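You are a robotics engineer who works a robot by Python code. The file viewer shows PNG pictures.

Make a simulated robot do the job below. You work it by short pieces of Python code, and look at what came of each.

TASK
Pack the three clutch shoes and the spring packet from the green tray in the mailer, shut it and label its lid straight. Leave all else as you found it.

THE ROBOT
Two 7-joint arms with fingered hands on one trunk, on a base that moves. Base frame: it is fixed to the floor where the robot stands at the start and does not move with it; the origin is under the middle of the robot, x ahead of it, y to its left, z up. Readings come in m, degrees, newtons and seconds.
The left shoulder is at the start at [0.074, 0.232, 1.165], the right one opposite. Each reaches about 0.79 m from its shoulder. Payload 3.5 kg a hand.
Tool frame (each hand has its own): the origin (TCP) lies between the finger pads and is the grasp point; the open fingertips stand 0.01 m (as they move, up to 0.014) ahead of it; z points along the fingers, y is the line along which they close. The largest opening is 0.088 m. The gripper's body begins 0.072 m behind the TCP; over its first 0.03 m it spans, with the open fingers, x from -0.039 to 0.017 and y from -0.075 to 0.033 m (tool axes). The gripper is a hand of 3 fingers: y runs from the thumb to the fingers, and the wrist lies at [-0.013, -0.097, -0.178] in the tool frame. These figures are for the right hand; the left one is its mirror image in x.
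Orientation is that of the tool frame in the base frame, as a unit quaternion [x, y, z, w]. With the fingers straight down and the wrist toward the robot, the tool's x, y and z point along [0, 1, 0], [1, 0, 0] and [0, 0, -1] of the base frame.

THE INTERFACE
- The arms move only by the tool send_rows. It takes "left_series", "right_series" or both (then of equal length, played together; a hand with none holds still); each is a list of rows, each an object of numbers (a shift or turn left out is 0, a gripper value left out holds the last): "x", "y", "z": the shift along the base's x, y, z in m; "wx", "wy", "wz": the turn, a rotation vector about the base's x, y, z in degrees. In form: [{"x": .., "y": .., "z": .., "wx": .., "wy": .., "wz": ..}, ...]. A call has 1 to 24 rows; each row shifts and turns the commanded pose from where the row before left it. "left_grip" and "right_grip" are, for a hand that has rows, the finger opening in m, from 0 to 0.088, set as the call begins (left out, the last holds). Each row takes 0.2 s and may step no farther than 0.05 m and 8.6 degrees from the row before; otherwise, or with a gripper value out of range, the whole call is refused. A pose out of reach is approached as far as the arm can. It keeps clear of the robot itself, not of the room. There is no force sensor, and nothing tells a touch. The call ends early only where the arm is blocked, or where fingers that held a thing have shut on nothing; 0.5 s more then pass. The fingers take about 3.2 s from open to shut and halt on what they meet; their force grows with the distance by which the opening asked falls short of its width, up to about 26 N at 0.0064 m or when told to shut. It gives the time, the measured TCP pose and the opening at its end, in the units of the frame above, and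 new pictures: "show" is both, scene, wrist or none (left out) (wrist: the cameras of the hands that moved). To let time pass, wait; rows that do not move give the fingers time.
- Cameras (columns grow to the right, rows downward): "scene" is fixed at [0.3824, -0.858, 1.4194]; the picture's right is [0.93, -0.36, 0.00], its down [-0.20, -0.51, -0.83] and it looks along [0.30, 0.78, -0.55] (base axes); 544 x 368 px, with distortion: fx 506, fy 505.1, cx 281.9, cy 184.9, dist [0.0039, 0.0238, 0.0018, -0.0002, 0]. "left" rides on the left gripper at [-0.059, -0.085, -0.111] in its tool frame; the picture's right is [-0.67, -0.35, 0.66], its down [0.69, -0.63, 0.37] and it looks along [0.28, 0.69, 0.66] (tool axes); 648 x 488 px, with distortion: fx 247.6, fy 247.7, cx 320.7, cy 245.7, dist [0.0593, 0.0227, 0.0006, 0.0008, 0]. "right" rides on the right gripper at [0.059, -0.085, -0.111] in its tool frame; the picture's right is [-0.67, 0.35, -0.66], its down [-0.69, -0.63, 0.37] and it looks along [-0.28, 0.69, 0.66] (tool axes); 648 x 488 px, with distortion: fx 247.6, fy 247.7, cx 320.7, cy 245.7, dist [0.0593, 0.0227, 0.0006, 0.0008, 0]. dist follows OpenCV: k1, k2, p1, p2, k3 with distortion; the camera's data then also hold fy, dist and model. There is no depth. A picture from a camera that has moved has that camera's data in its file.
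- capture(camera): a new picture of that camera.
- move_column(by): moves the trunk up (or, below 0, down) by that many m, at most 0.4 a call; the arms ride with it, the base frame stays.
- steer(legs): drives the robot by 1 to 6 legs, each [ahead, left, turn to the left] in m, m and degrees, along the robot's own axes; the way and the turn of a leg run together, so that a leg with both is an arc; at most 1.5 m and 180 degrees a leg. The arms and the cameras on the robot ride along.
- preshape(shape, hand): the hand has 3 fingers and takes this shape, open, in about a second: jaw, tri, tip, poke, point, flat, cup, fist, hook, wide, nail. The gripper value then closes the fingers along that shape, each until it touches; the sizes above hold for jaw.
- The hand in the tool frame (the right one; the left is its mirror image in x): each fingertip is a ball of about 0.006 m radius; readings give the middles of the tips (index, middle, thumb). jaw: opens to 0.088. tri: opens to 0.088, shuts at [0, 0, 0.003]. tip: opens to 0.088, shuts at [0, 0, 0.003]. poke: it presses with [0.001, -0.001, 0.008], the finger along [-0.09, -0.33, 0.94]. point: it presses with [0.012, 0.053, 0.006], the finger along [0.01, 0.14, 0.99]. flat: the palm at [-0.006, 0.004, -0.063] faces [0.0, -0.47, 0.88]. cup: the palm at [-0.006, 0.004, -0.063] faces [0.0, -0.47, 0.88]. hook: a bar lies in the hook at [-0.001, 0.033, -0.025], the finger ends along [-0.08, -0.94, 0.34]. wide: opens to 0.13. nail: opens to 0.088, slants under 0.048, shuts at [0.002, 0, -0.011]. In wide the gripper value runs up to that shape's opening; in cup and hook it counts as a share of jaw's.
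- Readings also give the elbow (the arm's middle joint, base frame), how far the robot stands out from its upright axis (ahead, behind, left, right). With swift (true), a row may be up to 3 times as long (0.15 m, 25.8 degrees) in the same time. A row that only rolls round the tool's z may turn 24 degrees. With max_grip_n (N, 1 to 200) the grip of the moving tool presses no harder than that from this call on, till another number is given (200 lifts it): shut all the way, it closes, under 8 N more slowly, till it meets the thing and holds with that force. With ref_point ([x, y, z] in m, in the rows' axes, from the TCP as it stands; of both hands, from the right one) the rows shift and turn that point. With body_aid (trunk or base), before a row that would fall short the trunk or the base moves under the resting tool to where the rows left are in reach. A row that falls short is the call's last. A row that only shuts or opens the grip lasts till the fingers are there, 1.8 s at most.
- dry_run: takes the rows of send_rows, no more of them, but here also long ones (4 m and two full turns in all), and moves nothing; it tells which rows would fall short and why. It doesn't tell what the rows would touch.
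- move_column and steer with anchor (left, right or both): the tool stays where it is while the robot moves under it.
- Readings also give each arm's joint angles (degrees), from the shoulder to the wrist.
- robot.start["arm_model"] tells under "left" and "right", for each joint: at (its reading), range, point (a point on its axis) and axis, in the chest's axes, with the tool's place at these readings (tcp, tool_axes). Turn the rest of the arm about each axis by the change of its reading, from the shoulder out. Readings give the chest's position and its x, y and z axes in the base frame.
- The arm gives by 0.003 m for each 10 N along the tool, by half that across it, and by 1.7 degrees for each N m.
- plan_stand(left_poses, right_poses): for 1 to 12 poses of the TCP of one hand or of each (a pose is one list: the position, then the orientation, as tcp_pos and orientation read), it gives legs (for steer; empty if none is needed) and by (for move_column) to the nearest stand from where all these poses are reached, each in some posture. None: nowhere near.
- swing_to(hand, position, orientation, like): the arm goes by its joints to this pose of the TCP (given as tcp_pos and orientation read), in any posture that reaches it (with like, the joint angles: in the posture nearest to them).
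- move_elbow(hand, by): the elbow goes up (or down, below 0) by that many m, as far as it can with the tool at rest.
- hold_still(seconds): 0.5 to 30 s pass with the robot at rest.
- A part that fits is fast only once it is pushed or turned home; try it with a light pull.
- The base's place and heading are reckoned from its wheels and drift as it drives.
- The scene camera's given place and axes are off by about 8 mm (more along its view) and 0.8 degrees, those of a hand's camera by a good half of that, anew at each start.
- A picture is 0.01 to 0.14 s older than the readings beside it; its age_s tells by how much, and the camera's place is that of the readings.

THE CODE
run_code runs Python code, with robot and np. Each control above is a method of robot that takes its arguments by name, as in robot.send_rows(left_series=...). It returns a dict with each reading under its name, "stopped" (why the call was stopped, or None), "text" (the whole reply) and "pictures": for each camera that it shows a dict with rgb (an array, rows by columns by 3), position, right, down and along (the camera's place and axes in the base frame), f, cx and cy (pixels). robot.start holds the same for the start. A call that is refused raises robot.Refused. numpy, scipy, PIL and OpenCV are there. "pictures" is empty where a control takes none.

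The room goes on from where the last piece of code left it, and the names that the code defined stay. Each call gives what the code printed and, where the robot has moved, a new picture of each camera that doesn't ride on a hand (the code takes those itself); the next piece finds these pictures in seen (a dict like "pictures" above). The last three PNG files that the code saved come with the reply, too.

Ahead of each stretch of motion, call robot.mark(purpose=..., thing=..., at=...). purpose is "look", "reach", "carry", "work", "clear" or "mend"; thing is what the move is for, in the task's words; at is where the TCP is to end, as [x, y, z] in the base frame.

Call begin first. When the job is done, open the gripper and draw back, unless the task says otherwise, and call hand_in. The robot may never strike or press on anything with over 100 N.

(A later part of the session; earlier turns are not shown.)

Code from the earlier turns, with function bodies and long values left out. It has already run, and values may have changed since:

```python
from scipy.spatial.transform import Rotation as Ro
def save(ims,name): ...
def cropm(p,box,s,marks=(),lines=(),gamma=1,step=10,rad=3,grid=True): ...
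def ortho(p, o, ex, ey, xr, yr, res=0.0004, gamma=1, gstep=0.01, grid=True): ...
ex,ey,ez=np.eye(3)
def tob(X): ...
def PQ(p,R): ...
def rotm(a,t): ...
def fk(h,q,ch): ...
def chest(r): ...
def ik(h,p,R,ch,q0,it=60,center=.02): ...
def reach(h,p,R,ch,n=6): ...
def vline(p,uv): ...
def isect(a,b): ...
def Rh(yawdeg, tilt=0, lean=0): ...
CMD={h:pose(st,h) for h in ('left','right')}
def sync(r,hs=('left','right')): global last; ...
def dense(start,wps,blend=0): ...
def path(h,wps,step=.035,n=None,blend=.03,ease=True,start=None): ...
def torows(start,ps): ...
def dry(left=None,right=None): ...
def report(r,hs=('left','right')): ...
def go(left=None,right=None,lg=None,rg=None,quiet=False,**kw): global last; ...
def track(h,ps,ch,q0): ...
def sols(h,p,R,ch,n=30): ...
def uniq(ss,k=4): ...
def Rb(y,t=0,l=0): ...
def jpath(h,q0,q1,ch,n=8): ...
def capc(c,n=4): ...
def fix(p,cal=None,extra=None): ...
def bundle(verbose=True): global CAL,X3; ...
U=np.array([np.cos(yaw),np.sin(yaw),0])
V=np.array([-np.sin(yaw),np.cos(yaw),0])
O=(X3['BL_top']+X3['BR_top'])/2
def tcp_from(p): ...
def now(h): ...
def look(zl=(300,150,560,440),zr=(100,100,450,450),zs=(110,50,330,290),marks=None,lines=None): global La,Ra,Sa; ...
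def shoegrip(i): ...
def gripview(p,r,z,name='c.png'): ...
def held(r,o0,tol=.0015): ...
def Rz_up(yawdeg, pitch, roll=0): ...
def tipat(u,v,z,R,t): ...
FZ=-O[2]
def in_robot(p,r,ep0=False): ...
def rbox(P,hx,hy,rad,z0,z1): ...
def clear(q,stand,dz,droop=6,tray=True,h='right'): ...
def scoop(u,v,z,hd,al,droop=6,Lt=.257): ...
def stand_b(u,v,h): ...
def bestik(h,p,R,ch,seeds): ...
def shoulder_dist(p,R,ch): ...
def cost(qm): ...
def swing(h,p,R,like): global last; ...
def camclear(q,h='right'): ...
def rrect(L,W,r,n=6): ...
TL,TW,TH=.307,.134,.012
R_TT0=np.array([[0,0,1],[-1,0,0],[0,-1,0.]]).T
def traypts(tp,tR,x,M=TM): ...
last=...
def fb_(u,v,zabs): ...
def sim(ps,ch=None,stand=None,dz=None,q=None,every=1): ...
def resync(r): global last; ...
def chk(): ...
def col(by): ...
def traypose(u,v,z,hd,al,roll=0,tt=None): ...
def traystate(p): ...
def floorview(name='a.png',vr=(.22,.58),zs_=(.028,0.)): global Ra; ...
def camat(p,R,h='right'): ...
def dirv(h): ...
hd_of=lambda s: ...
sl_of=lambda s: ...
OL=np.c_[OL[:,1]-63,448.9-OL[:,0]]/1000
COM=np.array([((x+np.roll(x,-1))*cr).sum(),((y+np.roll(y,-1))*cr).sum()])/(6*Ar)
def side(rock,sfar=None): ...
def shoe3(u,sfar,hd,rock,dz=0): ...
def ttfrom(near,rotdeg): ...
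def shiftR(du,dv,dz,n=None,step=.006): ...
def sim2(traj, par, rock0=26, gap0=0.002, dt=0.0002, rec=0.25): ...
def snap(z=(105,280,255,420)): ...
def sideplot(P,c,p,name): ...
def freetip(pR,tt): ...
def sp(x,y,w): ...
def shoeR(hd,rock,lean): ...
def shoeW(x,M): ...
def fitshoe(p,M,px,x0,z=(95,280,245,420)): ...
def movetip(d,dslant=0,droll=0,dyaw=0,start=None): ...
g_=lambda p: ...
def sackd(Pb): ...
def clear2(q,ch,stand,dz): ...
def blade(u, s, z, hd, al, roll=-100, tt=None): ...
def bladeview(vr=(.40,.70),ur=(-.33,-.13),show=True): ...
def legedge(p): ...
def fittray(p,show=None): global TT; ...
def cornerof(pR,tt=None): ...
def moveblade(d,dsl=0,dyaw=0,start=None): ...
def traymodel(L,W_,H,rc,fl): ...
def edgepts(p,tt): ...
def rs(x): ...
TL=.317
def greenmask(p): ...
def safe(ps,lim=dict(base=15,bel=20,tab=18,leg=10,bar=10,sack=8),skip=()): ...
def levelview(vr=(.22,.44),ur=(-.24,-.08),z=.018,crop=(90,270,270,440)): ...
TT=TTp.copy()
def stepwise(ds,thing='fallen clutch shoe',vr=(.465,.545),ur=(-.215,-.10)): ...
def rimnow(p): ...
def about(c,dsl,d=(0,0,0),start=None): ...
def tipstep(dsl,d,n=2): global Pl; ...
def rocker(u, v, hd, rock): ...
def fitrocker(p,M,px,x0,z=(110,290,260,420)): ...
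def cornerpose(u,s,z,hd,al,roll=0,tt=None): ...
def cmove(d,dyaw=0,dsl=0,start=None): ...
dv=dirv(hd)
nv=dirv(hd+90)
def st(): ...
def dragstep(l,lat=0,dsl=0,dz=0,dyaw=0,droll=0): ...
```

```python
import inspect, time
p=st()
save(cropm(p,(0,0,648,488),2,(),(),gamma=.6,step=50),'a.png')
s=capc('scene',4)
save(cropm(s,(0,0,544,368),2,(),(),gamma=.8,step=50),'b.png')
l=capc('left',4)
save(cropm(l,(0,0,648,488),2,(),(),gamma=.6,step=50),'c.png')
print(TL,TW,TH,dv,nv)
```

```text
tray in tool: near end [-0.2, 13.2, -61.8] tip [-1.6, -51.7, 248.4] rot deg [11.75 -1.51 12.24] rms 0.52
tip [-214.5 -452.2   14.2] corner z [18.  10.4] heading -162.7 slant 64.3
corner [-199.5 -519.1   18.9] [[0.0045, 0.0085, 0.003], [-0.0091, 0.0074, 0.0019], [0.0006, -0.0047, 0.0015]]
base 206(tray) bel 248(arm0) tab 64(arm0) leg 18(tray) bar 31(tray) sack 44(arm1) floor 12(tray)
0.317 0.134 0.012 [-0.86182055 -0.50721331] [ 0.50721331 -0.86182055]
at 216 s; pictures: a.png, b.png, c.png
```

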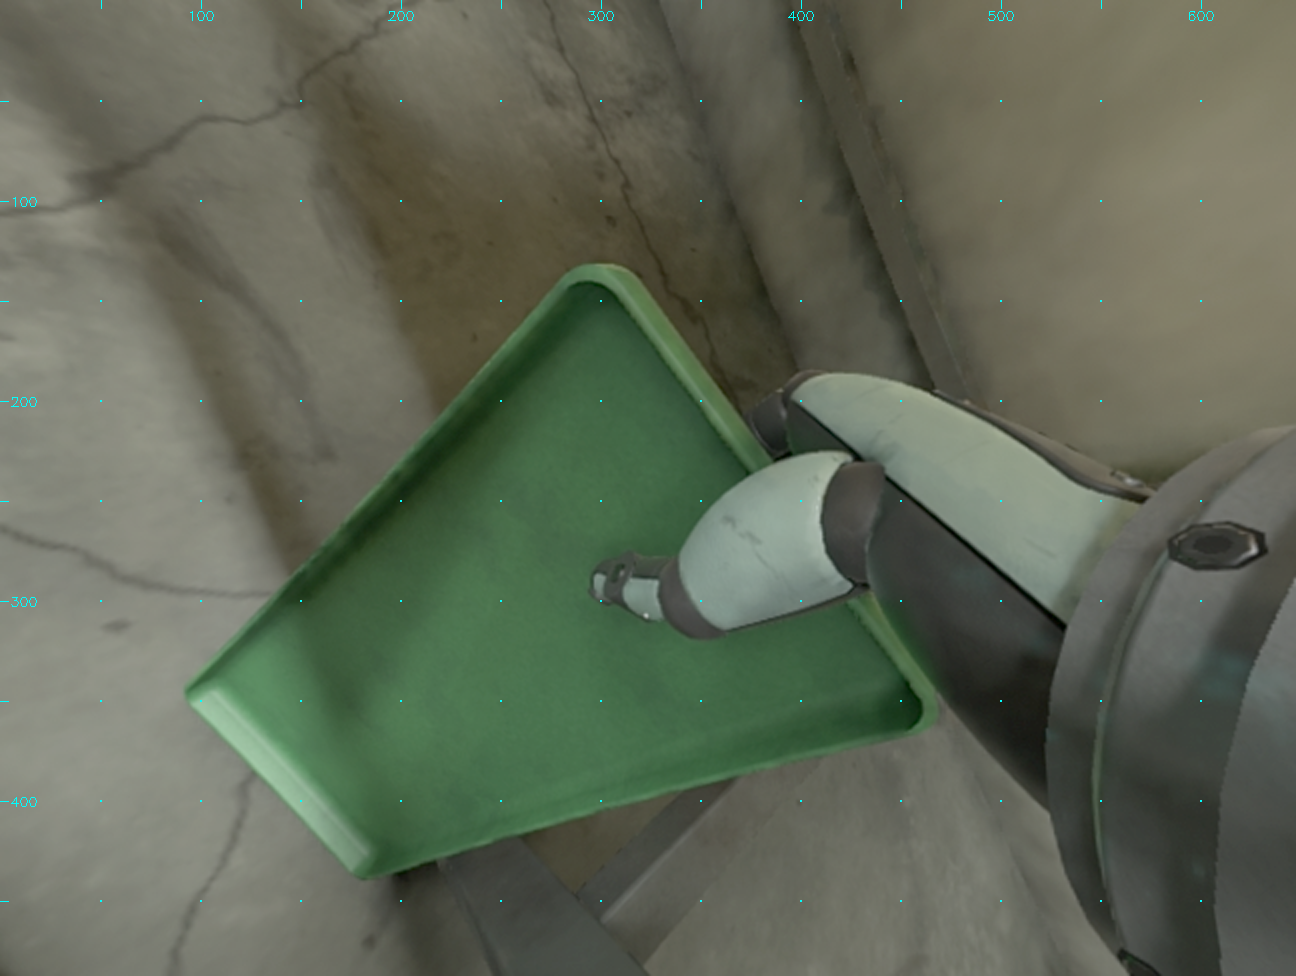

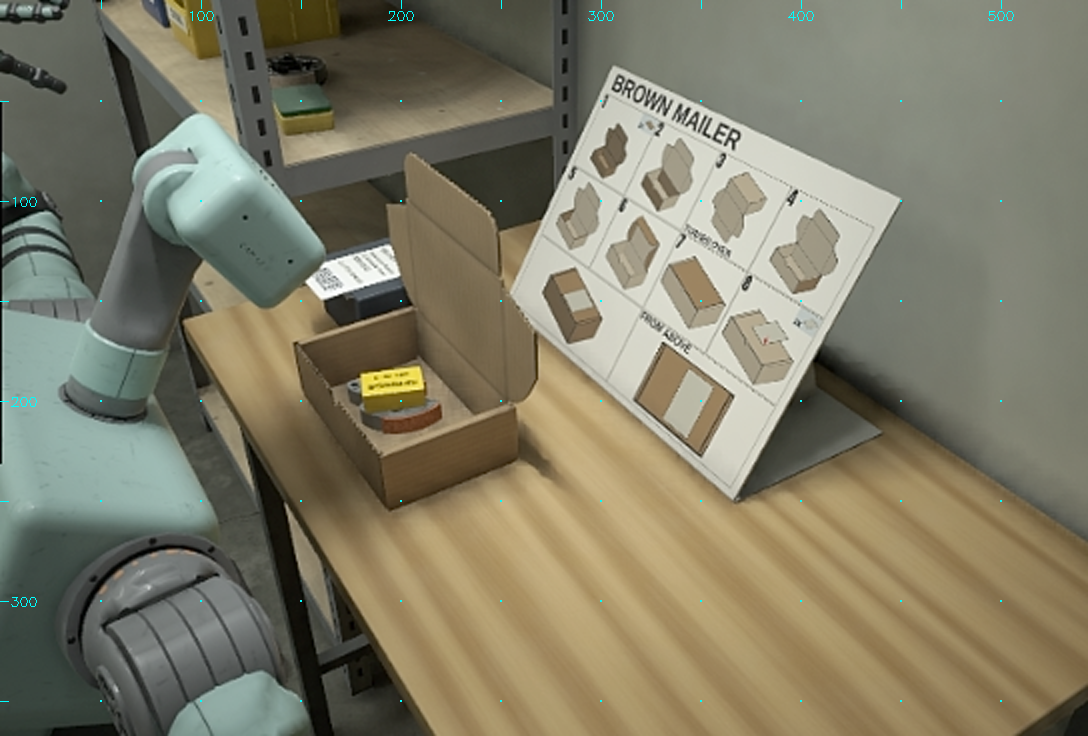

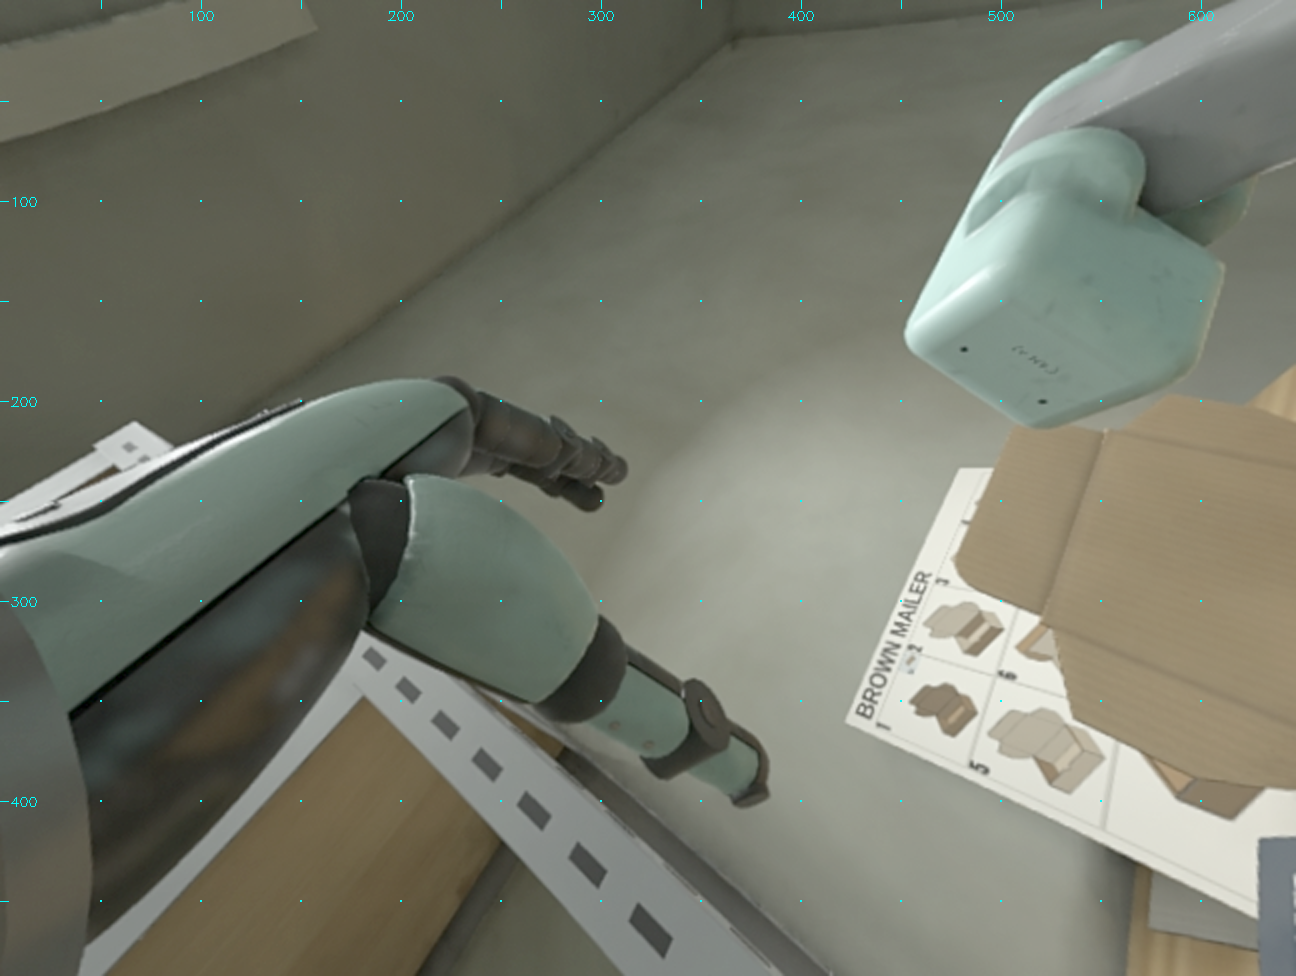

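```python
def dragpose(l,lat=0,dsl=0,dz=0,dyaw=0,droll=0,start=None):
    d=-dv*l+nv*lat;g=cmove([d[0],d[1],dz],dyaw,dsl,start)
    if droll:
        c=cornerof(g);ax=g[1]@(Ro.from_rotvec(TT[3:]).as_matrix()@R_TT0)[:,0];Q=rotm(ax,np.radians(droll));g=(c+Q@(g[0]-c),Q@g[1])
    return g
print(last['right_elbow'] if 'right_elbow' in last else [k for k in last])
ch=chest(last);q=np.array(last['right_joint angles'],float);pp,RR,Ps,_=fk('right',q,ch)
print([((tob(x)-[0,0,FZ])*1000).round().tolist() for x in Ps],((tob(pp)-[0,0,FZ])*1000).round())
for a in [(.015,0,0,0,0,0),(.015,0,6,0,0,0),(.015,0,0,0,8,0),(.015,0,0,0,-8,0),(.015,0,0,0,0,-6),(.03,0,0,0,0,-10),(.03,0,6,0,8,0)]:
    print(a);g=dragpose(*a);sim(path('right',[g],step=.01,ease=False),every=99);print('   ',freetip(g,TT))
print(np.round(OL*1000,1).tolist()); print(COM)
```

```text
[0.3885, -0.564, 0.6851]
[[-348.0, -175.0, 866.0], [-338.0, -242.0, 863.0], [-331.0, -318.0, 816.0], [-298.0, -483.0, 685.0], [-252.0, -490.0, 601.0], [-152.0, -448.0, 440.0], [-134.0, -436.0, 389.0]] [-116. -406.  245.]
(0.015, 0, 0, 0, 0, 0)
0 [-0.11 -0.4   0.24] [ 30.  59. -52.  70.  88. -14. -26.] 0.0 base 207(tray) bel 243(arm0) tab 61(arm0) leg 17(tray) bar 31(tray) sack 47(arm1) floor 7(tray)
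1 [-0.1  -0.4   0.24] [ 31.  59. -52.  70.  86. -15. -24.] 0.0 base 206(tray) bel 242(arm0) tab 60(arm0) leg 18(tray) bar 34(tray) sack 50(arm1) floor 7(tray)
    (array([-199.2, -444.1,   12.5]), np.float64(-162.5), np.float64(64.6), np.float64(7.4))
(0.015, 0, 6, 0, 0, 0)
0 [-0.12 -0.41  0.24] [ 28.  60. -51.  72.  93. -11. -33.] 0.0 base 207(tray) bel 247(arm0) tab 66(arm0) leg 17(tray) bar 30(tray) sack 40(arm1) floor 7(tray)
3 [-0.12 -0.41  0.25] [ 19.  58. -39.  74. 103. -13. -51.] 0.0 base 206(tray) bel 240(arm0) tab 89(arm0) leg 17(arm3) bar 31(tray) sack 13(arm1) floor 9(tray)
    (array([-198.8, -443.9,   14. ]), np.float64(-162.8), np.float64(70.6), np.float64(5.7))
(0.015, 0, 0, 0, 8, 0)
0 [-0.11 -0.4   0.24] [ 29.  60. -53.  71.  90. -14. -30.] 0.0 base 207(tray) bel 245(arm0) tab 63(arm0) leg 17(tray) bar 31(tray) sack 45(arm1) floor 7(tray)
4 [-0.12 -0.39  0.24] [ 29.  59. -52.  72.  91. -16. -35.] 0.0 base 202(tray) bel 242(arm0) tab 64(arm0) leg 19(tray) bar 40(tray) sack 44(arm1) floor 7(tray)
    (array([-208.2, -446.7,   12.5]), np.float64(-154.5), np.float64(64.6), np.float64(7.4))
(0.015, 0, 0, 0, -8, 0)
0 [-0.11 -0.41  0.24] [ 29.  60. -52.  70.  88. -14. -25.] 0.0 base 208(tray) bel 244(arm0) tab 62(arm0) leg 16(tray) bar 28(tray) sack 45(arm1) floor 7(tray)
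4 [-0.09 -0.41  0.24] [ 31.  58. -50.  67.  81. -15. -14.] 0.0 base 210(tray) bel 239(arm0) tab 59(arm0) leg 15(arm2) bar 27(tray) sack 52(arm1) floor 7(tray)
    (array([-189.9, -442.8,   12.5]), np.float64(-170.5), np.float64(64.6), np.float64(7.4))
(0.015, 0, 0, 0, 0, -6)
0 [-0.11 -0.41  0.24] [ 30.  60. -52.  70.  98. -15. -37.] 0.0 base 207(tray) bel 245(arm0) tab 61(arm0) leg 17(arm2) bar 30(tray) sack 47(arm1) floor 9(tray)
2 [-0.11 -0.4   0.24] [ 29.  58. -47.  68. 105. -22. -46.] 0.0 base 205(tray) bel 239(arm0) tab 65(arm0) leg 14(arm2) bar 33(tray) sack 44(arm1) floor 13(tray)
    (array([-205.4, -445.6,   15.5]), np.float64(-157.1), np.float64(64.6), np.float64(1.4))
(0.03, 0, 0, 0, 0, -10)
0 [-0.11 -0.41  0.24] [ 30.  60. -52.  70.  96. -15. -35.] 0.0 base 207(tray) bel 245(arm0) tab 61(arm0) leg 17(tray) bar 30(tray) sack 47(arm1) floor 9(tray)
5 [-0.1  -0.4   0.25] [ 29.  56. -42.  66. 108. -29. -51.] 0.0 base 204(tray) bel 232(arm0) tab 66(arm0) leg 13(arm2) bar 40(tray) sack 47(arm1) floor 14(tray)
    (array([-196.5, -439.4,   17.5]), np.float64(-153.5), np.float64(64.6), np.float64(-2.6))
(0.03, 0, 6, 0, 8, 0)
0 [-0.12 -0.4   0.24] [ 28.  60. -52.  72.  94. -12. -35.] 0.0 base 207(tray) bel 246(arm0) tab 65(arm0) leg 17(tray) bar 31(tray) sack 41(arm1) floor 7(tray)
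4 [-0.12 -0.39  0.25] [ 19.  57. -38.  74. 105. -18. -58.] 0.0 base 203(tray) bel 237(arm0) tab 89(arm0) leg 20(tray) bar 40(tray) sack 13(arm1) floor 9(tray)
    (array([-194.9, -438.9,   14. ]), np.float64(-154.8), np.float64(70.6), np.float64(5.7))
[[-41.7, 28.9], [-39.2, 23.9], [-35.2, 18.9], [-29.7, 13.9], [-24.8, 10.1], [-26.4, 7.1], [-19.0, 3.9], [-10.0, 1.2], [0.0, 0.0], [11.0, 0.9], [20.0, 3.4], [28.5, 7.4], [36.5, 13.4], [34.5, 15.9], [35.0, 19.4], [31.0, 22.6], [28.0, 22.4], [25.3, 24.9], [25.3, 26.9], [20.0, 28.9], [15.0, 26.4], [7.0, 26.9], [1.0, 25.4], [-3.0, 20.9], [-6.0, 14.9], [-10.0, 13.9], [-13.5, 16.9], [-14.0, 25.9], [-21.0, 29.9], [-25.5, 30.9], [-28.5, 36.9], [-31.5, 39.4], [-35.0, 39.9], [-37.8, 39.4], [-40.0, 37.9], [-41.8, 35.6], [-42.5, 32.9]]
[-0.00369324  0.01681535]
at 216 s; pictures: none, as the robot has not moved
```

```python
p=dragstep(.02,.001,0,-.001,dyaw=6)
save(cropm(p,(60,250,330,488),4,(),(),gamma=.6,step=10),'a.png')
```

```text
worst {'base': (205, 'tray'), 'bel': (241, 'arm0'), 'tab': (61, 'arm0'), 'leg': (17, 'tray'), 'bar': (31, 'tray'), 'sack': (45, 'arm1'), 'floor': (6, 'tray')} end q [ 30.  59. -52.  71.  90. -16. -33.] end tab (61, 'arm0')
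tray in tool: near end [-2.9, 13.0, -61.4] tip [11.6, -50.8, 248.8] rot deg [11.75  1.98  6.44] rms 0.55
tip [-209.2 -432.    12.6] corner z [ 9.8 15.4] heading -152.3 slant 64.4
corner [-183.4 -494.7   10.9] [[0.0058, 0.0071, 0.003], [-0.0082, 0.008, 0.0016], [0.0006, -0.0047, 0.0015]]
base 191(tray) bel 245(arm0) tab 59(arm0) leg 25(arm2) bar 49(tray) sack 52(arm1) floor 11(tray)
at 218 s; pictures: scene, a.png
```

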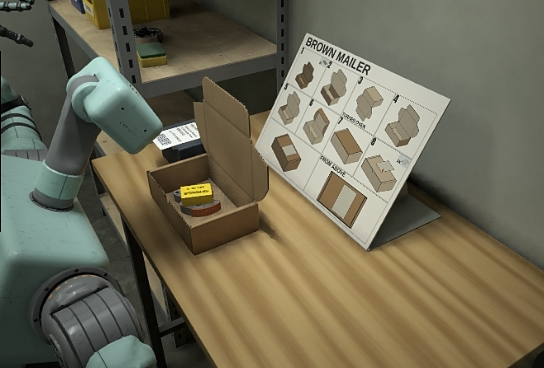

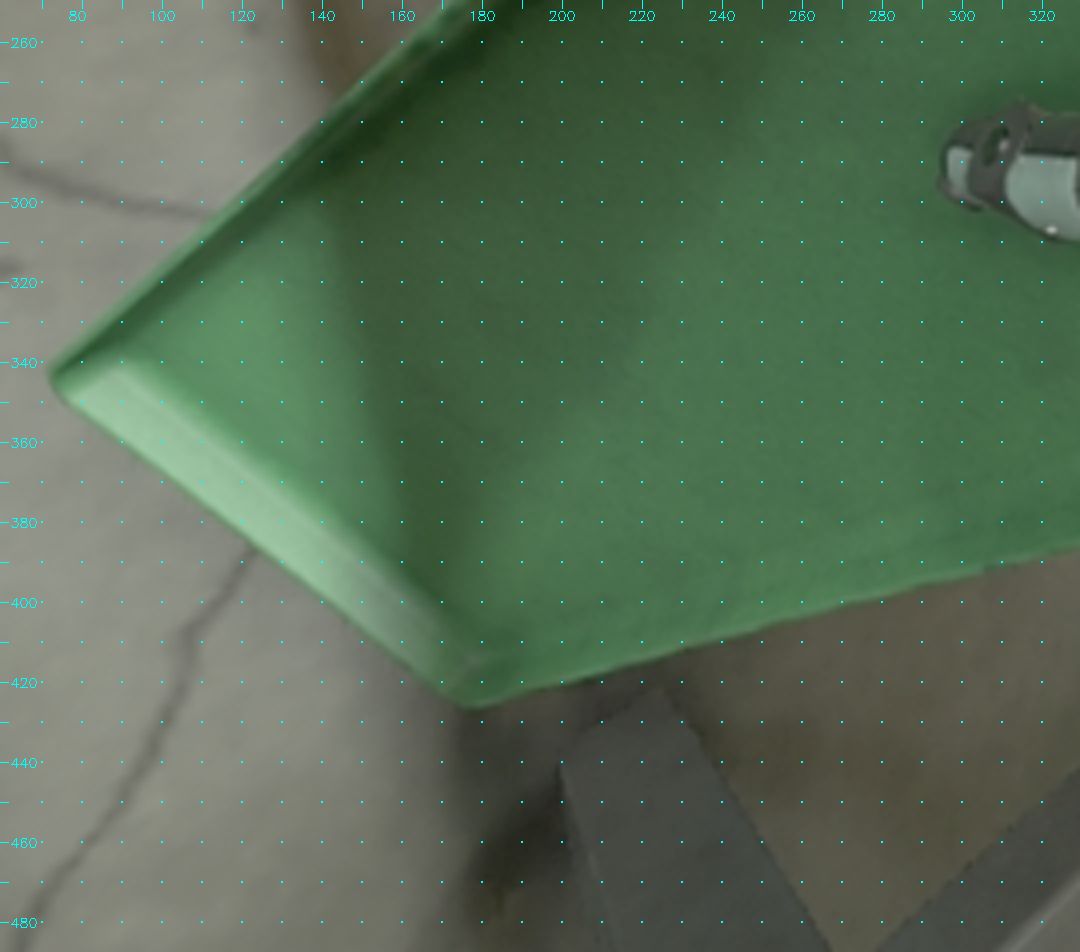

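```python
print(((tob(p['position'])-[0,0,FZ])*1000).round())
save(np.hstack([ortho(fix(p),O+ez*(FZ+z),-V,U,(.40,.58),(-.25,-.05),.0003,gamma=.5) for z in (0,.025)]),'a.png')
```

```text
[-186. -377.  370.]
at 218 s; pictures: a.png
```

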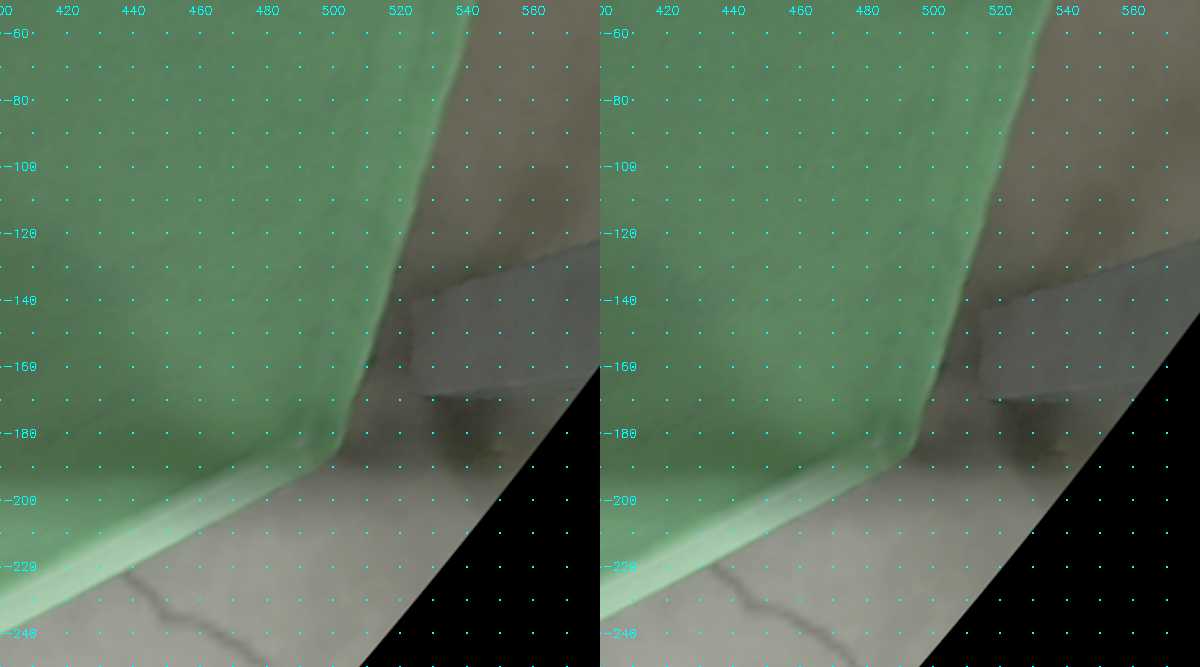

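```python
TT0=ttfrom([0.0,-0.0006,-0.064],[-0.4,0,-0.7])
print(freetip(CMD['right'],TT0),freetip(CMD['right'],TT))
g1=cornerpose(-.190,.497,.014,-153,68,0,TT0)
g2=cornerpose(-.190,.492,.062,-155,68,0,TT0)
g3=cornerpose(-.070,.475,.060,-172,78,0,TT0)
ps=path('right',[g1],step=.015,ease=False);sim(ps)
ps2=path('right',[g2,g3],step=.025,start=g1);sim(ps+ps2,every=2)
```

```text
(array([-160.9, -413.8,   -5.1]), np.float64(-144.8), np.float64(76.7), np.float64(-5.8)) (array([-207.9, -433. ,   11.5]), np.float64(-152.2), np.float64(64.4), np.float64(-4.8))
0 [-0.11 -0.39  0.24] [ 31.  60. -54.  73.  78. -16. -18.] 0.0 base 191(tray) bel 245(arm0) tab 58(arm0) leg 28(arm2) bar 45(tray) sack 53(arm1) floor 13(tray)
1 [-0.12 -0.39  0.24] [ 29.  59. -52.  75.  69. -20.  -7.] 0.0 base 189(tray) bel 243(h6) tab 62(arm0) leg 32(arm2) bar 45(tray) sack 48(arm1) floor 19(tray)
2 [-0.12 -0.39  0.24] [ 28.  59. -48.  76.  63. -24.   0.] 0.0 base 187(tray) bel 238(h6) tab 68(arm0) leg 36(tray) bar 47(tray) sack 43(arm1) floor 25(tray)
3 [-0.13 -0.39  0.24] [ 26.  58. -46.  78.  59. -28.   6.] 0.0 base 185(tray) bel 234(h6) tab 72(arm0) leg 38(tray) bar 49(tray) sack 39(arm1) floor 29(tray)
4 [-0.13 -0.39  0.25] [ 25.  57. -44.  79.  56. -31.  11.] 0.0 base 183(tray) bel 230(h6) tab 75(arm0) leg 40(tray) bar 51(tray) sack 36(arm1) floor 34(tray)
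0 [-0.11 -0.39  0.24] [ 31.  60. -54.  73.  78. -16. -18.] 0.0 base 191(tray) bel 245(arm0) tab 58(arm0) leg 28(arm2) bar 45(tray) sack 53(arm1) floor 13(tray)
2 [-0.12 -0.39  0.24] [ 28.  59. -48.  76.  63. -24.   0.] 0.0 base 187(tray) bel 238(h6) tab 68(arm0) leg 36(tray) bar 47(tray) sack 43(arm1) floor 25(tray)
4 [-0.13 -0.39  0.25] [ 25.  57. -44.  79.  56. -31.  11.] 0.0 base 183(tray) bel 230(h6) tab 75(arm0) leg 40(tray) bar 51(tray) sack 36(arm1) floor 34(tray)
6 [-0.13 -0.39  0.28] [ 22.  62. -40.  88.  55. -37.  18.] 0.0 base 180(tray) bel 231(h6) tab 77(arm0) leg 41(arm2) bar 52(tray) sack 31(tray) floor 67(tray)
8 [-0.1  -0.39  0.3 ] [ 23.  62. -37.  89.  54. -38.  24.] 0.0 base 180(tray) bel 245(tray) tab 75(arm0) leg 33(arm2) bar 47(tray) sack 58(arm1) floor 78(tray)
10 [-0.05 -0.4   0.3 ] [ 25.  60. -34.  85.  53. -37.  27.] 0.0 base 199(tray) bel 248(arm0) tab 70(arm0) leg 25(arm2) bar 46(tray) sack 65(arm1) floor 75(tray)
12 [-0.02 -0.4   0.31] [ 28.  57. -31.  82.  52. -37.  30.] 0.0 base 223(tray) bel 241(arm0) tab 65(arm0) leg 23(arm2) bar 53(tray) sack 69(arm1) floor 74(tray)
at 218 s; pictures: none, as the robot has not moved
```

```python
def mv(wps,step=.02,ease=True,skip=(),lim=dict(base=15,bel=20,tab=20,leg=8,bar=10,sack=8),thing='fallen clutch shoe',**kw):
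    ps=path('right',wps,step=step,ease=ease,**kw);safe(ps,lim=lim,skip=skip)
    robot.mark(purpose='mend',thing=thing,at=[float(x) for x in wps[-1][0]]);go(None,ps,quiet=True)
mv([g1],step=.015,ease=False)
TT=TT0.copy();p=st()
save(np.hstack([ortho(fix(p),O+ez*(FZ+z),-V,U,(.40,.58),(-.25,-.05),.0003,gamma=.5) for z in (0,.025)]),'a.png')
```

```text
worst {'base': (183, 'tray'), 'bel': (230, 'h6'), 'tab': (58, 'arm0'), 'leg': (28, 'arm2'), 'bar': (45, 'tray'), 'sack': (36, 'arm1'), 'floor': (13, 'tray')} end q [ 25.  57. -44.  79.  56. -31.  11.] end tab (75, 'arm0')
tray in tool: near end [-3.9, 0.7, -64.0] tip [12.1, -5.0, 252.6] rot deg [ 0.95  2.92 -2.94] rms 0.84
tip [-225.8 -426.    16.6] corner z [12.4 20.8] heading -152.0 slant 66.4
corner [-199.8 -488.    12.8] [[0.0059, 0.0066, 0.0033], [-0.0097, 0.0078, 0.0028], [0.0002, -0.0051, 0.0026]]
base 180(tray) bel 228(h6) tab 77(arm0) leg 42(tray) bar 52(tray) sack 35(arm1) floor 15(tray)
at 219 s; pictures: scene, a.png
```

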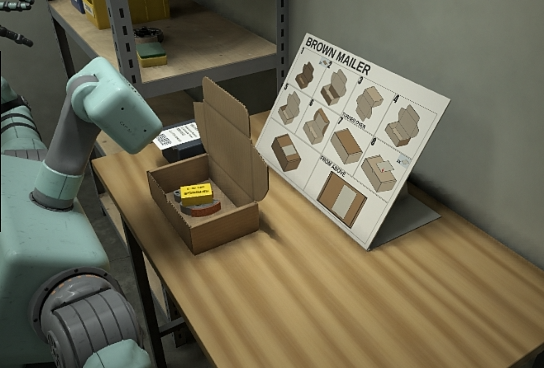

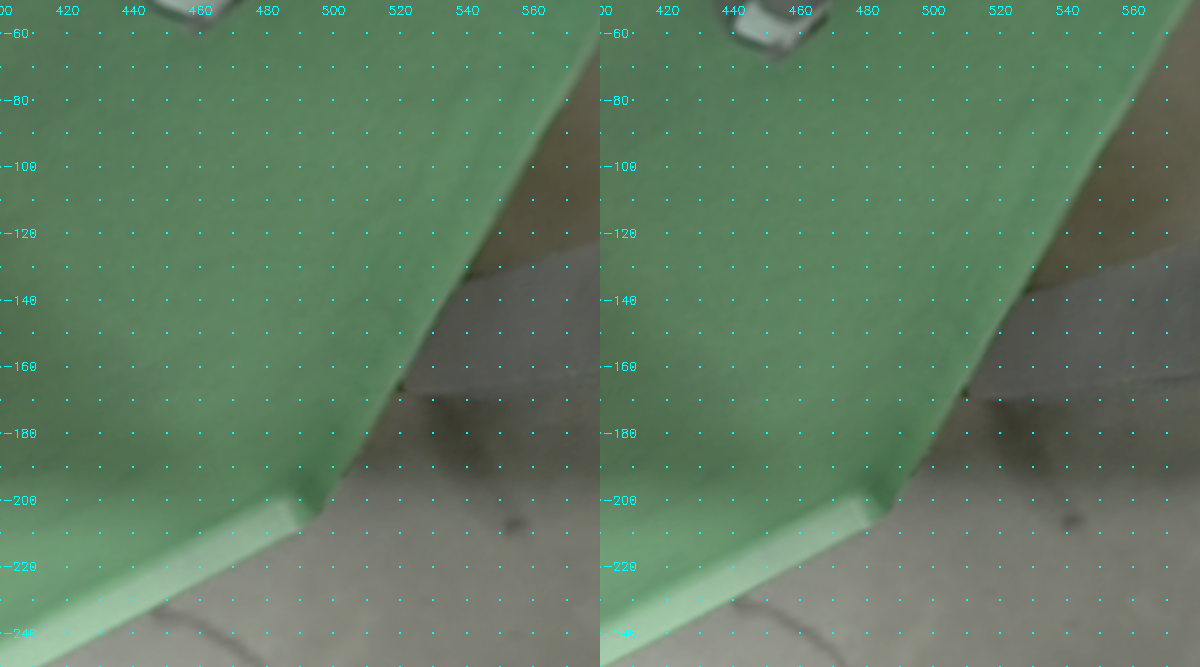

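```python
g2=cornerpose(-.197,.488,.062,-154,67,0)
g3=cornerpose(-.075,.478,.060,-170,78,0)
mv([g2,g3],step=.03)
p=st()
save(np.hstack([ortho(fix(p),O+ez*(FZ+z),-V,U,(.42,.56),(-.22,-.06),.0002,gamma=.5) for z in (0,.025)]),'a.png')
save(cropm(p,(60,300,260,488),6,(),(),gamma=.6,step=10),'b.png')
```

```text
worst {'base': (180, 'tray'), 'bel': (219, 'h6'), 'tab': (78, 'arm0'), 'leg': (35, 'arm2'), 'bar': (46, 'tray'), 'sack': (34, 'arm1'), 'floor': (26, 'tray')} end q [ 24.  55. -28.  85.  43. -39.  34.] end tab (78, 'arm0')
tray in tool: near end [-4.7, 0.1, -63.4] tip [12.5, -2.2, 253.2] rot deg [0.4  3.11 0.13] rms 0.67
tip [ -79.  -410.6   60.6] corner z [61.  60.1] heading -172.8 slant 78.6
corner [ -76.6 -478.5   59.7] [[0.0037, 0.007, 0.0029], [-0.0097, 0.0078, 0.0028], [0.0002, -0.0051, 0.0026]]
base 255(tray) bel 235(arm0) tab 79(arm0) leg 36(arm2) bar 48(tray) sack 53(arm1) floor 61(tray)
at 221 s; pictures: scene, a.png, b.png
```

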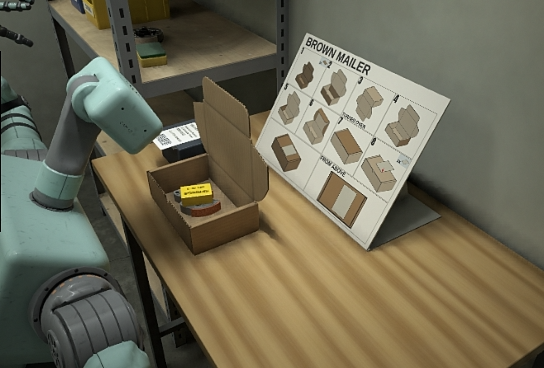

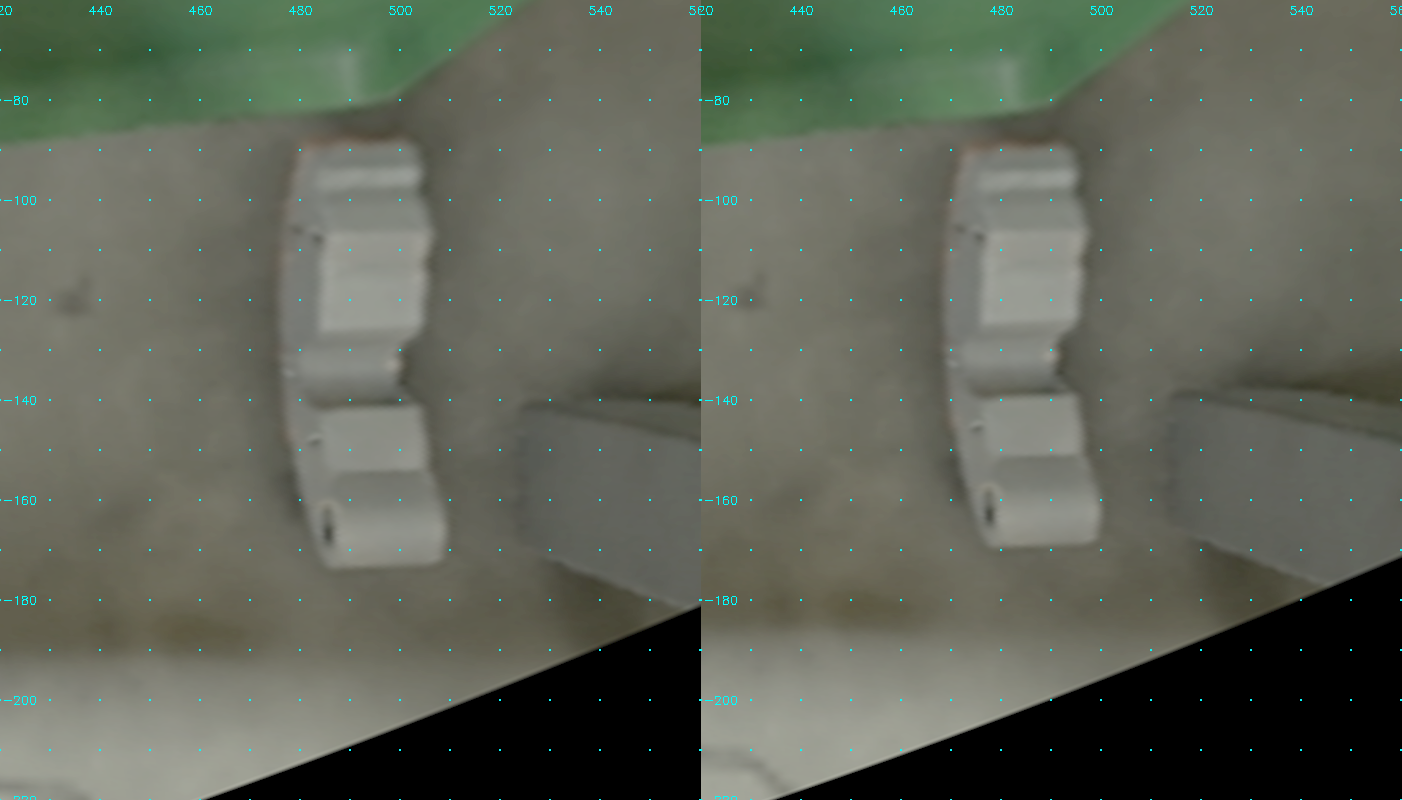

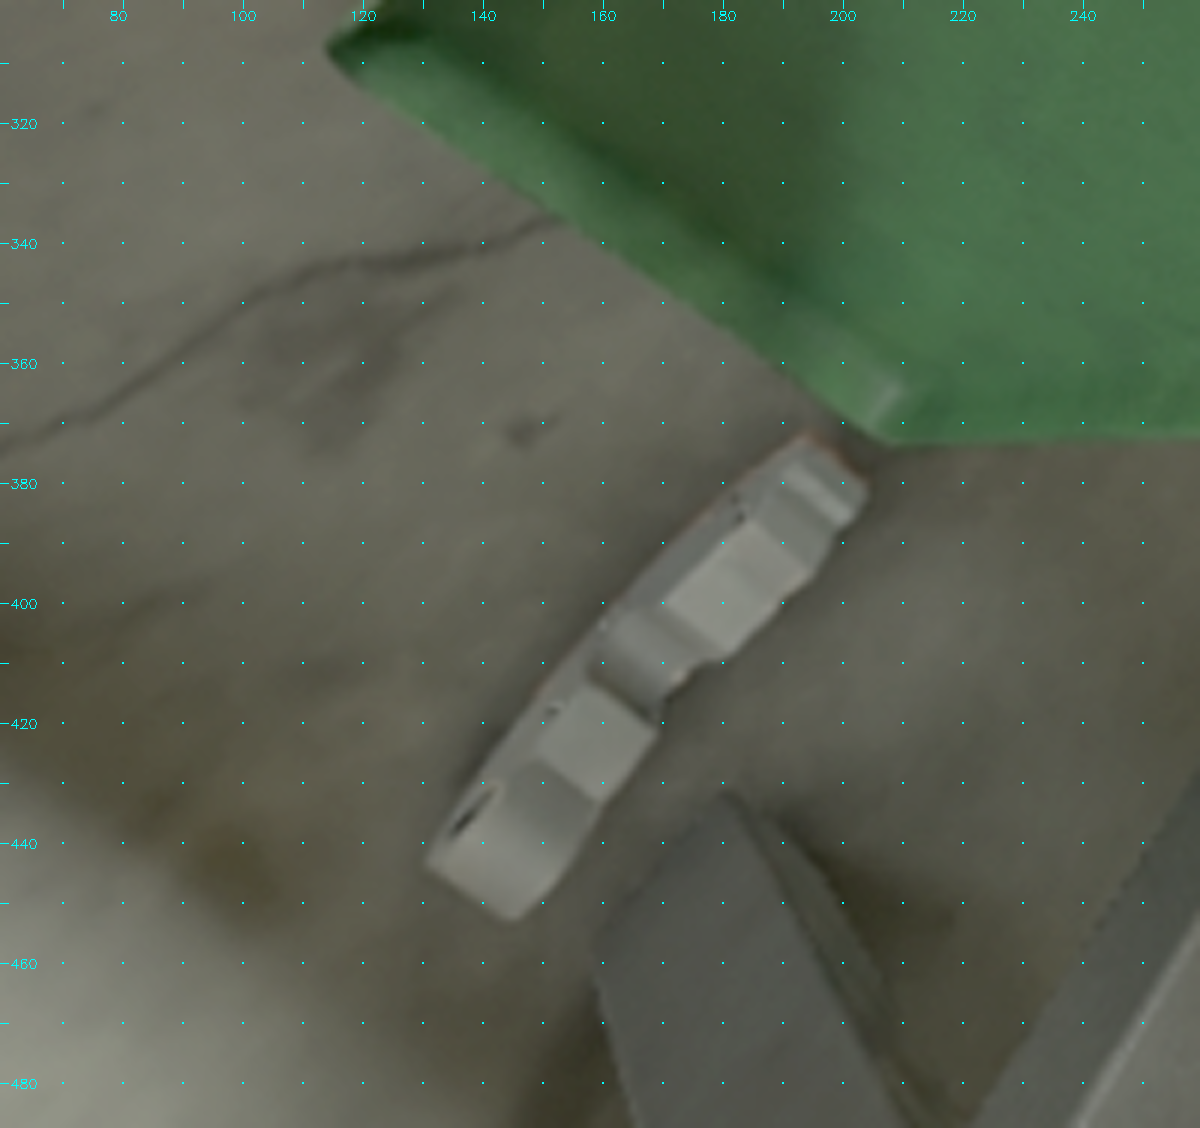

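```python
Pq=p
print([ (j['range']) for j in robot.start['arm_model']['right']['joints']] if 'joints' in robot.start['arm_model']['right'] else robot.start['arm_model']['right'].keys())
def M3(x,z,w): return [x/1000,w,z/1000]
M=np.array([M3(36.5,13.4,.009),M3(36.5,13.4,-.009),M3(20,28.9,.009),M3(20,28.9,-.009),M3(-14,25.9,.009),M3(-14,25.9,-.009),M3(-42.3,34,.010),M3(-42.3,34,-.010)])
px=np.array([[194,371.5],[204,380],[184.5,387],[195,395.5],[157.5,413.3],[168.5,421.5],[130.3,443.3],[145,453]])
xr=fitrocker(p,M,px,np.array([-.128,-.486,2,-5.]),(110,350,230,470))
for sl in (80,90,100):
    print('slant',sl)
    wps=[cornerpose(-.075,.49,.06,175,sl),cornerpose(-.08,.50,.06,140,sl),cornerpose(-.15,.51,.06,110,sl),cornerpose(-.17,.51,.06,92,sl)]
    ps=path('right',wps,step=.03);sim(ps,every=3)
```

```text
dict_keys(['at', 'range', 'point', 'axis', 'slides', 'tcp', 'tool_axes'])
rocker [-0.1304, -0.4857, 2.214, -9.2786] [ 1.  -0.6  0.3 -1.   0.  -0.2 -0.4 -0.3  0.2  0.1  0.4  0.4 -0.1  0.6
 -0.8  0.5 -0.4]
slant 80
0 [-0.03 -0.41  0.31] [ 23.  54. -26.  84.  42. -40.  37.] 0.0 base 266(tray) bel 231(arm0) tab 79(arm0) leg 34(arm2) bar 42(tray) sack 50(arm1) floor 58(tray)
3 [-0.01 -0.44  0.31] [ 23.  49. -17.  81.  37. -47.  51.] 0.0 base 305(tray) bel 216(arm0) tab 84(arm0) leg 33(arm2) bar 18(tray) sack 39(arm1) floor 59(tray)
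6 [-0.   -0.47  0.31] [ 25.  45. -10.  76.  34. -56.  65.] 0.0 base 346(tray) bel 200(arm0) tab 83(arm0) leg 34(arm2) bar 1(tray) sack 37(arm1) floor 59(tray)
9 [-0.02 -0.5   0.31] [ 23.  41.  -3.  75.  31. -64.  79.] 0.0 base 364(tray) bel 188(arm0) tab 88(arm0) leg 31(arm2) bar -11(tray) sack 27(arm1) floor 59(tray)
12 [-0.06 -0.53  0.31] [ 19.  38.   5.  76.  30. -72.  92.] 0.0 base 351(tray) bel 179(arm0) tab 99(arm0) leg -1(tray) bar -9(tray) sack 9(arm1) floor 59(tray)
15 [-0.1  -0.55  0.31] [ 18.  34.  13.  75.  29. -80. 103.] 0.0 base 342(tray) bel 168(arm0) tab 102(arm0) leg -10(arm3) bar -15(tray) sack 1(arm1) floor 59(tray)
16 [-0.1  -0.56  0.31] [ 18.  33.  14.  75.  29. -81. 105.] 0.0 base 341(tray) bel 166(arm0) tab 102(arm0) leg -14(arm3) bar -15(tray) sack 0(arm1) floor 59(tray)
slant 90
0 [-0.04 -0.41  0.31] [ 20.  54. -24.  86.  38. -38.  37.] 0.0 base 263(tray) bel 230(arm0) tab 88(arm0) leg 41(arm2) bar 44(tray) sack 39(arm1) floor 57(tray)
3 [-0.06 -0.43  0.31] [  8.  42.  -8.  91.  18. -36.  49.] 0.0 base 274(h6) bel 197(arm0) tab 116(arm0) leg 57(arm3) bar 28(tray) sack -13(arm1) floor 60(tray)
6 [-0.04 -0.44  0.31] [ 12.  32.   1.  90.  13. -49.  59.] 0.0 base 297(h6) bel 158(arm0) tab 114(arm0) leg 59(tray) bar 20(tray) sack -12(arm1) floor 60(tray)
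9 [-0.04 -0.46  0.31] [ 16.  23.   9.  88.   7. -60.  70.] 0.0 base 300(arm1) bel 124(arm0) tab 109(arm0) leg 48(tray) bar 16(tray) sack 2(arm1) floor 60(tray)
12 [-0.07 -0.48  0.31] [ 16.  16.  17.  88.   2. -69.  81.] 0.0 base 284(arm1) bel 100(arm0) tab 110(arm0) leg 12(tray) bar 9(tray) sack 9(arm1) floor 60(tray)
15 [-0.09 -0.5   0.31] [ 20.  11.  26.  87.  -1. -77.  91.] 0.0 base 274(arm1) bel 82(arm0) tab 105(arm0) leg 6(tray) bar 18(tray) sack 25(arm1) floor 60(tray)
17 [-0.1  -0.51  0.31] [ 22.  10.  30.  85.  -3. -81.  96.] 0.0 base 271(arm1) bel 75(arm0) tab 101(arm0) leg 7(tray) bar 8(tray) sack 36(arm1) floor 60(tray)
slant 100
0 [-0.04 -0.4   0.31] [ 19.  54. -24.  87.  36. -36.  37.] 0.0 base 261(tray) bel 229(arm0) tab 90(arm0) leg 43(arm2) bar 45(tray) sack 36(arm1) floor 55(tray)
3 [-0.1  -0.42  0.31] [ -0.  36.  -5.  93.   5. -20.  42.] 0.0 base 233(h6) bel 183(arm0) tab 132(arm0) leg 43(tray) bar 35(tray) sack -41(arm1) floor 57(tray)
6 [-0.09 -0.42  0.31] [  2.  19.   7.  94.  -3. -28.  45.] 0.0 base 232(h6) bel 119(arm0) tab 136(arm0) leg 44(tray) bar 27(tray) sack -29(arm1) floor 59(tray)
9 [-0.07 -0.42  0.31] [ 10.   4.  18.  93. -14. -40.  53.] 0.0 base 248(arm2) bel 57(arm0) tab 124(arm0) leg 52(tray) bar 26(tray) sack 30(arm1) floor 59(tray)
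12 [-0.08 -0.44  0.31] [ 16.  -5.  28.  93. -26. -47.  65.] 0.0 base 236(arm1) bel 12(arm0) tab 115(arm0) leg 25(tray) bar 21(tray) sack 74(arm1) floor 59(tray)
15 [-0.1  -0.45  0.31] [ 22. -10.  36.  91. -34. -57.  80.] 0.0 base 233(arm1) bel -13(arm0) tab 104(arm0) leg 6(tray) bar 26(tray) sack 102(arm1) floor 59(tray)
18 [-0.1  -0.47  0.31] [ 29. -10.  44.  87. -37. -66.  91.] 0.0 base 236(arm1) bel -8(arm0) tab 92(arm0) leg 7(tray) bar 22(tray) sack 109(tray) floor 59(tray)
at 221 s; pictures: a.png
```

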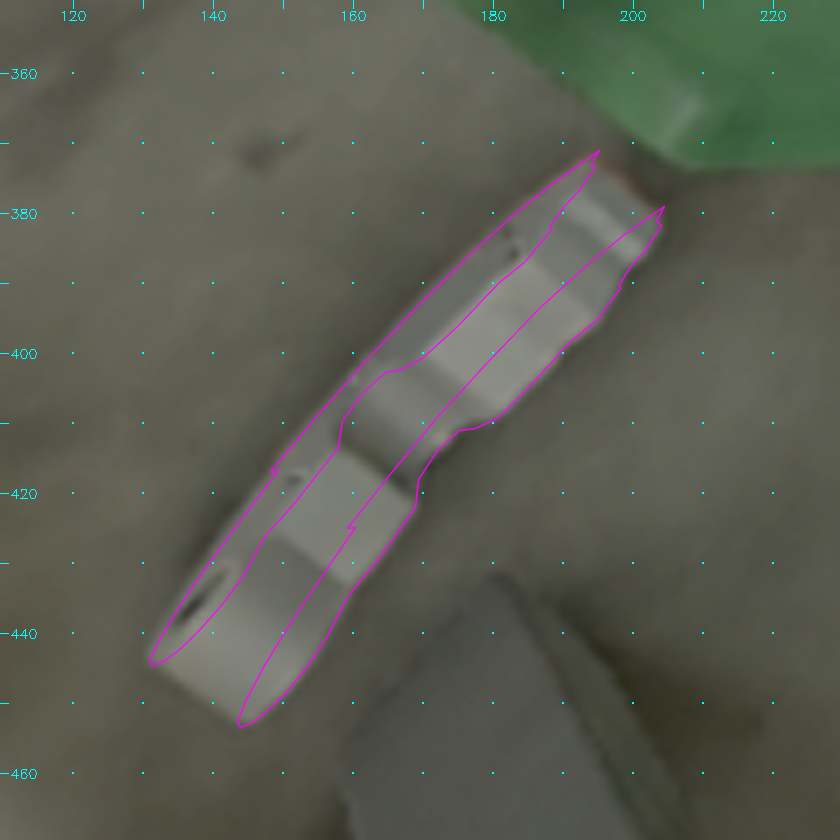

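```python
print(robot.start['arm_model']['right']['range']); print(last['right_joint angles'],last['right_elbow'])
ch=chest(last);stand=last['robot x, y, heading'];dzc=ch[0][2]-1.146
for hd,sl in ((147,88),(150,85)):
    g=cornerpose(-.125,.506,.015,hd,sl)
    print(hd,sl)
    for q0 in ([50,50,-40,70,60,-50,50],[40,50,-30,70,50,-50,50],[30,45,-20,70,40,-50,50],[20,40,-10,70,25,-50,55],[15,30,0,75,10,-50,60],[10,15,10,75,-5,-50,65],[15,5,25,75,-20,-50,70]):
        q,e=ik('right',g[0],g[1],ch,np.array(q0,float));Ps=fk('right',q,ch)[2]
        print(q.round(),round(e,4),((tob(Ps[3])-[0,0,FZ])*1000).round(),clear2(q,ch,stand,dzc))
```

```text
[[-66.0, 170.0], [-23.0, 147.0], [-147.0, 147.0], [2.0, 144.0], [-164.0, 164.0], [-164.0, 164.0], [-172.0, 172.0]]
[23.1, 55.5, -26.9, 86.2, 43.0, -39.7, 34.6] [0.3691, -0.5567, 0.6697]
147 88
[ 15.  46. -22.  80.   5. -45.  94.] 0.0 [-362. -448.  644.] base 271(h6) bel 205(arm0) tab 102(arm0) leg 21(tray) bar 8(tray) sack -5(arm1) floor 15(tray)
[ 14.  41. -15.  80.   6. -44.  85.] 0.0001 [-376. -431.  630.] base 271(h6) bel 188(arm0) tab 107(arm0) leg 21(tray) bar 8(tray) sack -15(arm1) floor 15(tray)
[ 12.  36.  -7.  80.   7. -44.  75.] 0.0 [-387. -411.  617.] base 271(h6) bel 170(arm0) tab 111(arm0) leg 21(tray) bar 8(tray) sack -22(arm1) floor 15(tray)
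[ 12.  33.  -3.  80.   7. -43.  69.] 0.0 [-391. -400.  611.] base 271(h6) bel 160(arm0) tab 113(arm0) leg 21(tray) bar 8(tray) sack -23(arm1) floor 15(tray)
[ 12.  29.   1.  80.   8. -43.  62.] 0.0 [-395. -384.  602.] base 271(h6) bel 147(arm0) tab 114(arm0) leg 21(tray) bar 8(tray) sack -24(arm1) floor 15(tray)
[ 12.  24.   7.  80.   8. -43.  55.] 0.0 [-398. -367.  594.] base 271(h6) bel 132(arm0) tab 115(arm0) leg 21(tray) bar 8(tray) sack -20(arm1) floor 15(tray)
[ 13.  20.  12.  80.   9. -42.  47.] 0.0001 [-398. -347.  586.] base 271(h6) bel 115(arm0) tab 115(arm0) leg 21(tray) bar 8(tray) sack -15(arm1) floor 15(tray)
150 85
[ 18.  49. -25.  78.  13. -42.  88.] 0.0 [-344. -457.  651.] base 284(h6) bel 214(arm0) tab 95(arm0) leg 21(tray) bar 2(tray) sack 9(arm1) floor 14(tray)
[ 16.  45. -17.  78.  14. -42.  78.] 0.0 [-358. -442.  638.] base 284(h6) bel 199(arm0) tab 101(arm0) leg 21(tray) bar 2(tray) sack -2(arm1) floor 14(tray)
[ 15.  39. -10.  78.  15. -43.  69.] 0.0 [-369. -424.  624.] base 284(h6) bel 182(arm0) tab 106(arm0) leg 21(tray) bar 2(tray) sack -11(arm1) floor 14(tray)
[ 15.  36.  -5.  78.  15. -43.  63.] 0.0 [-375. -412.  616.] base 284(h6) bel 171(arm0) tab 108(arm0) leg 21(tray) bar 2(tray) sack -14(arm1) floor 14(tray)
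[ 14.  32.  -1.  78.  16. -43.  57.] 0.0 [-379. -399.  608.] base 284(h6) bel 159(arm0) tab 109(arm0) leg 21(tray) bar 2(tray) sack -17(arm1) floor 14(tray)
[ 14.  28.   4.  78.  16. -44.  50.] 0.0 [-383. -382.  599.] base 284(h6) bel 145(arm0) tab 110(arm0) leg 21(tray) bar 2(tray) sack -18(arm1) floor 15(tray)
[ 15.  23.  11.  78.  17. -44.  42.] 0.0 [-384. -362.  590.] base 284(h6) bel 127(arm0) tab 111(arm0) leg 21(tray) bar 2(tray) sack -13(arm1) floor 14(tray)
at 221 s; pictures: none, as the robot has not moved
```

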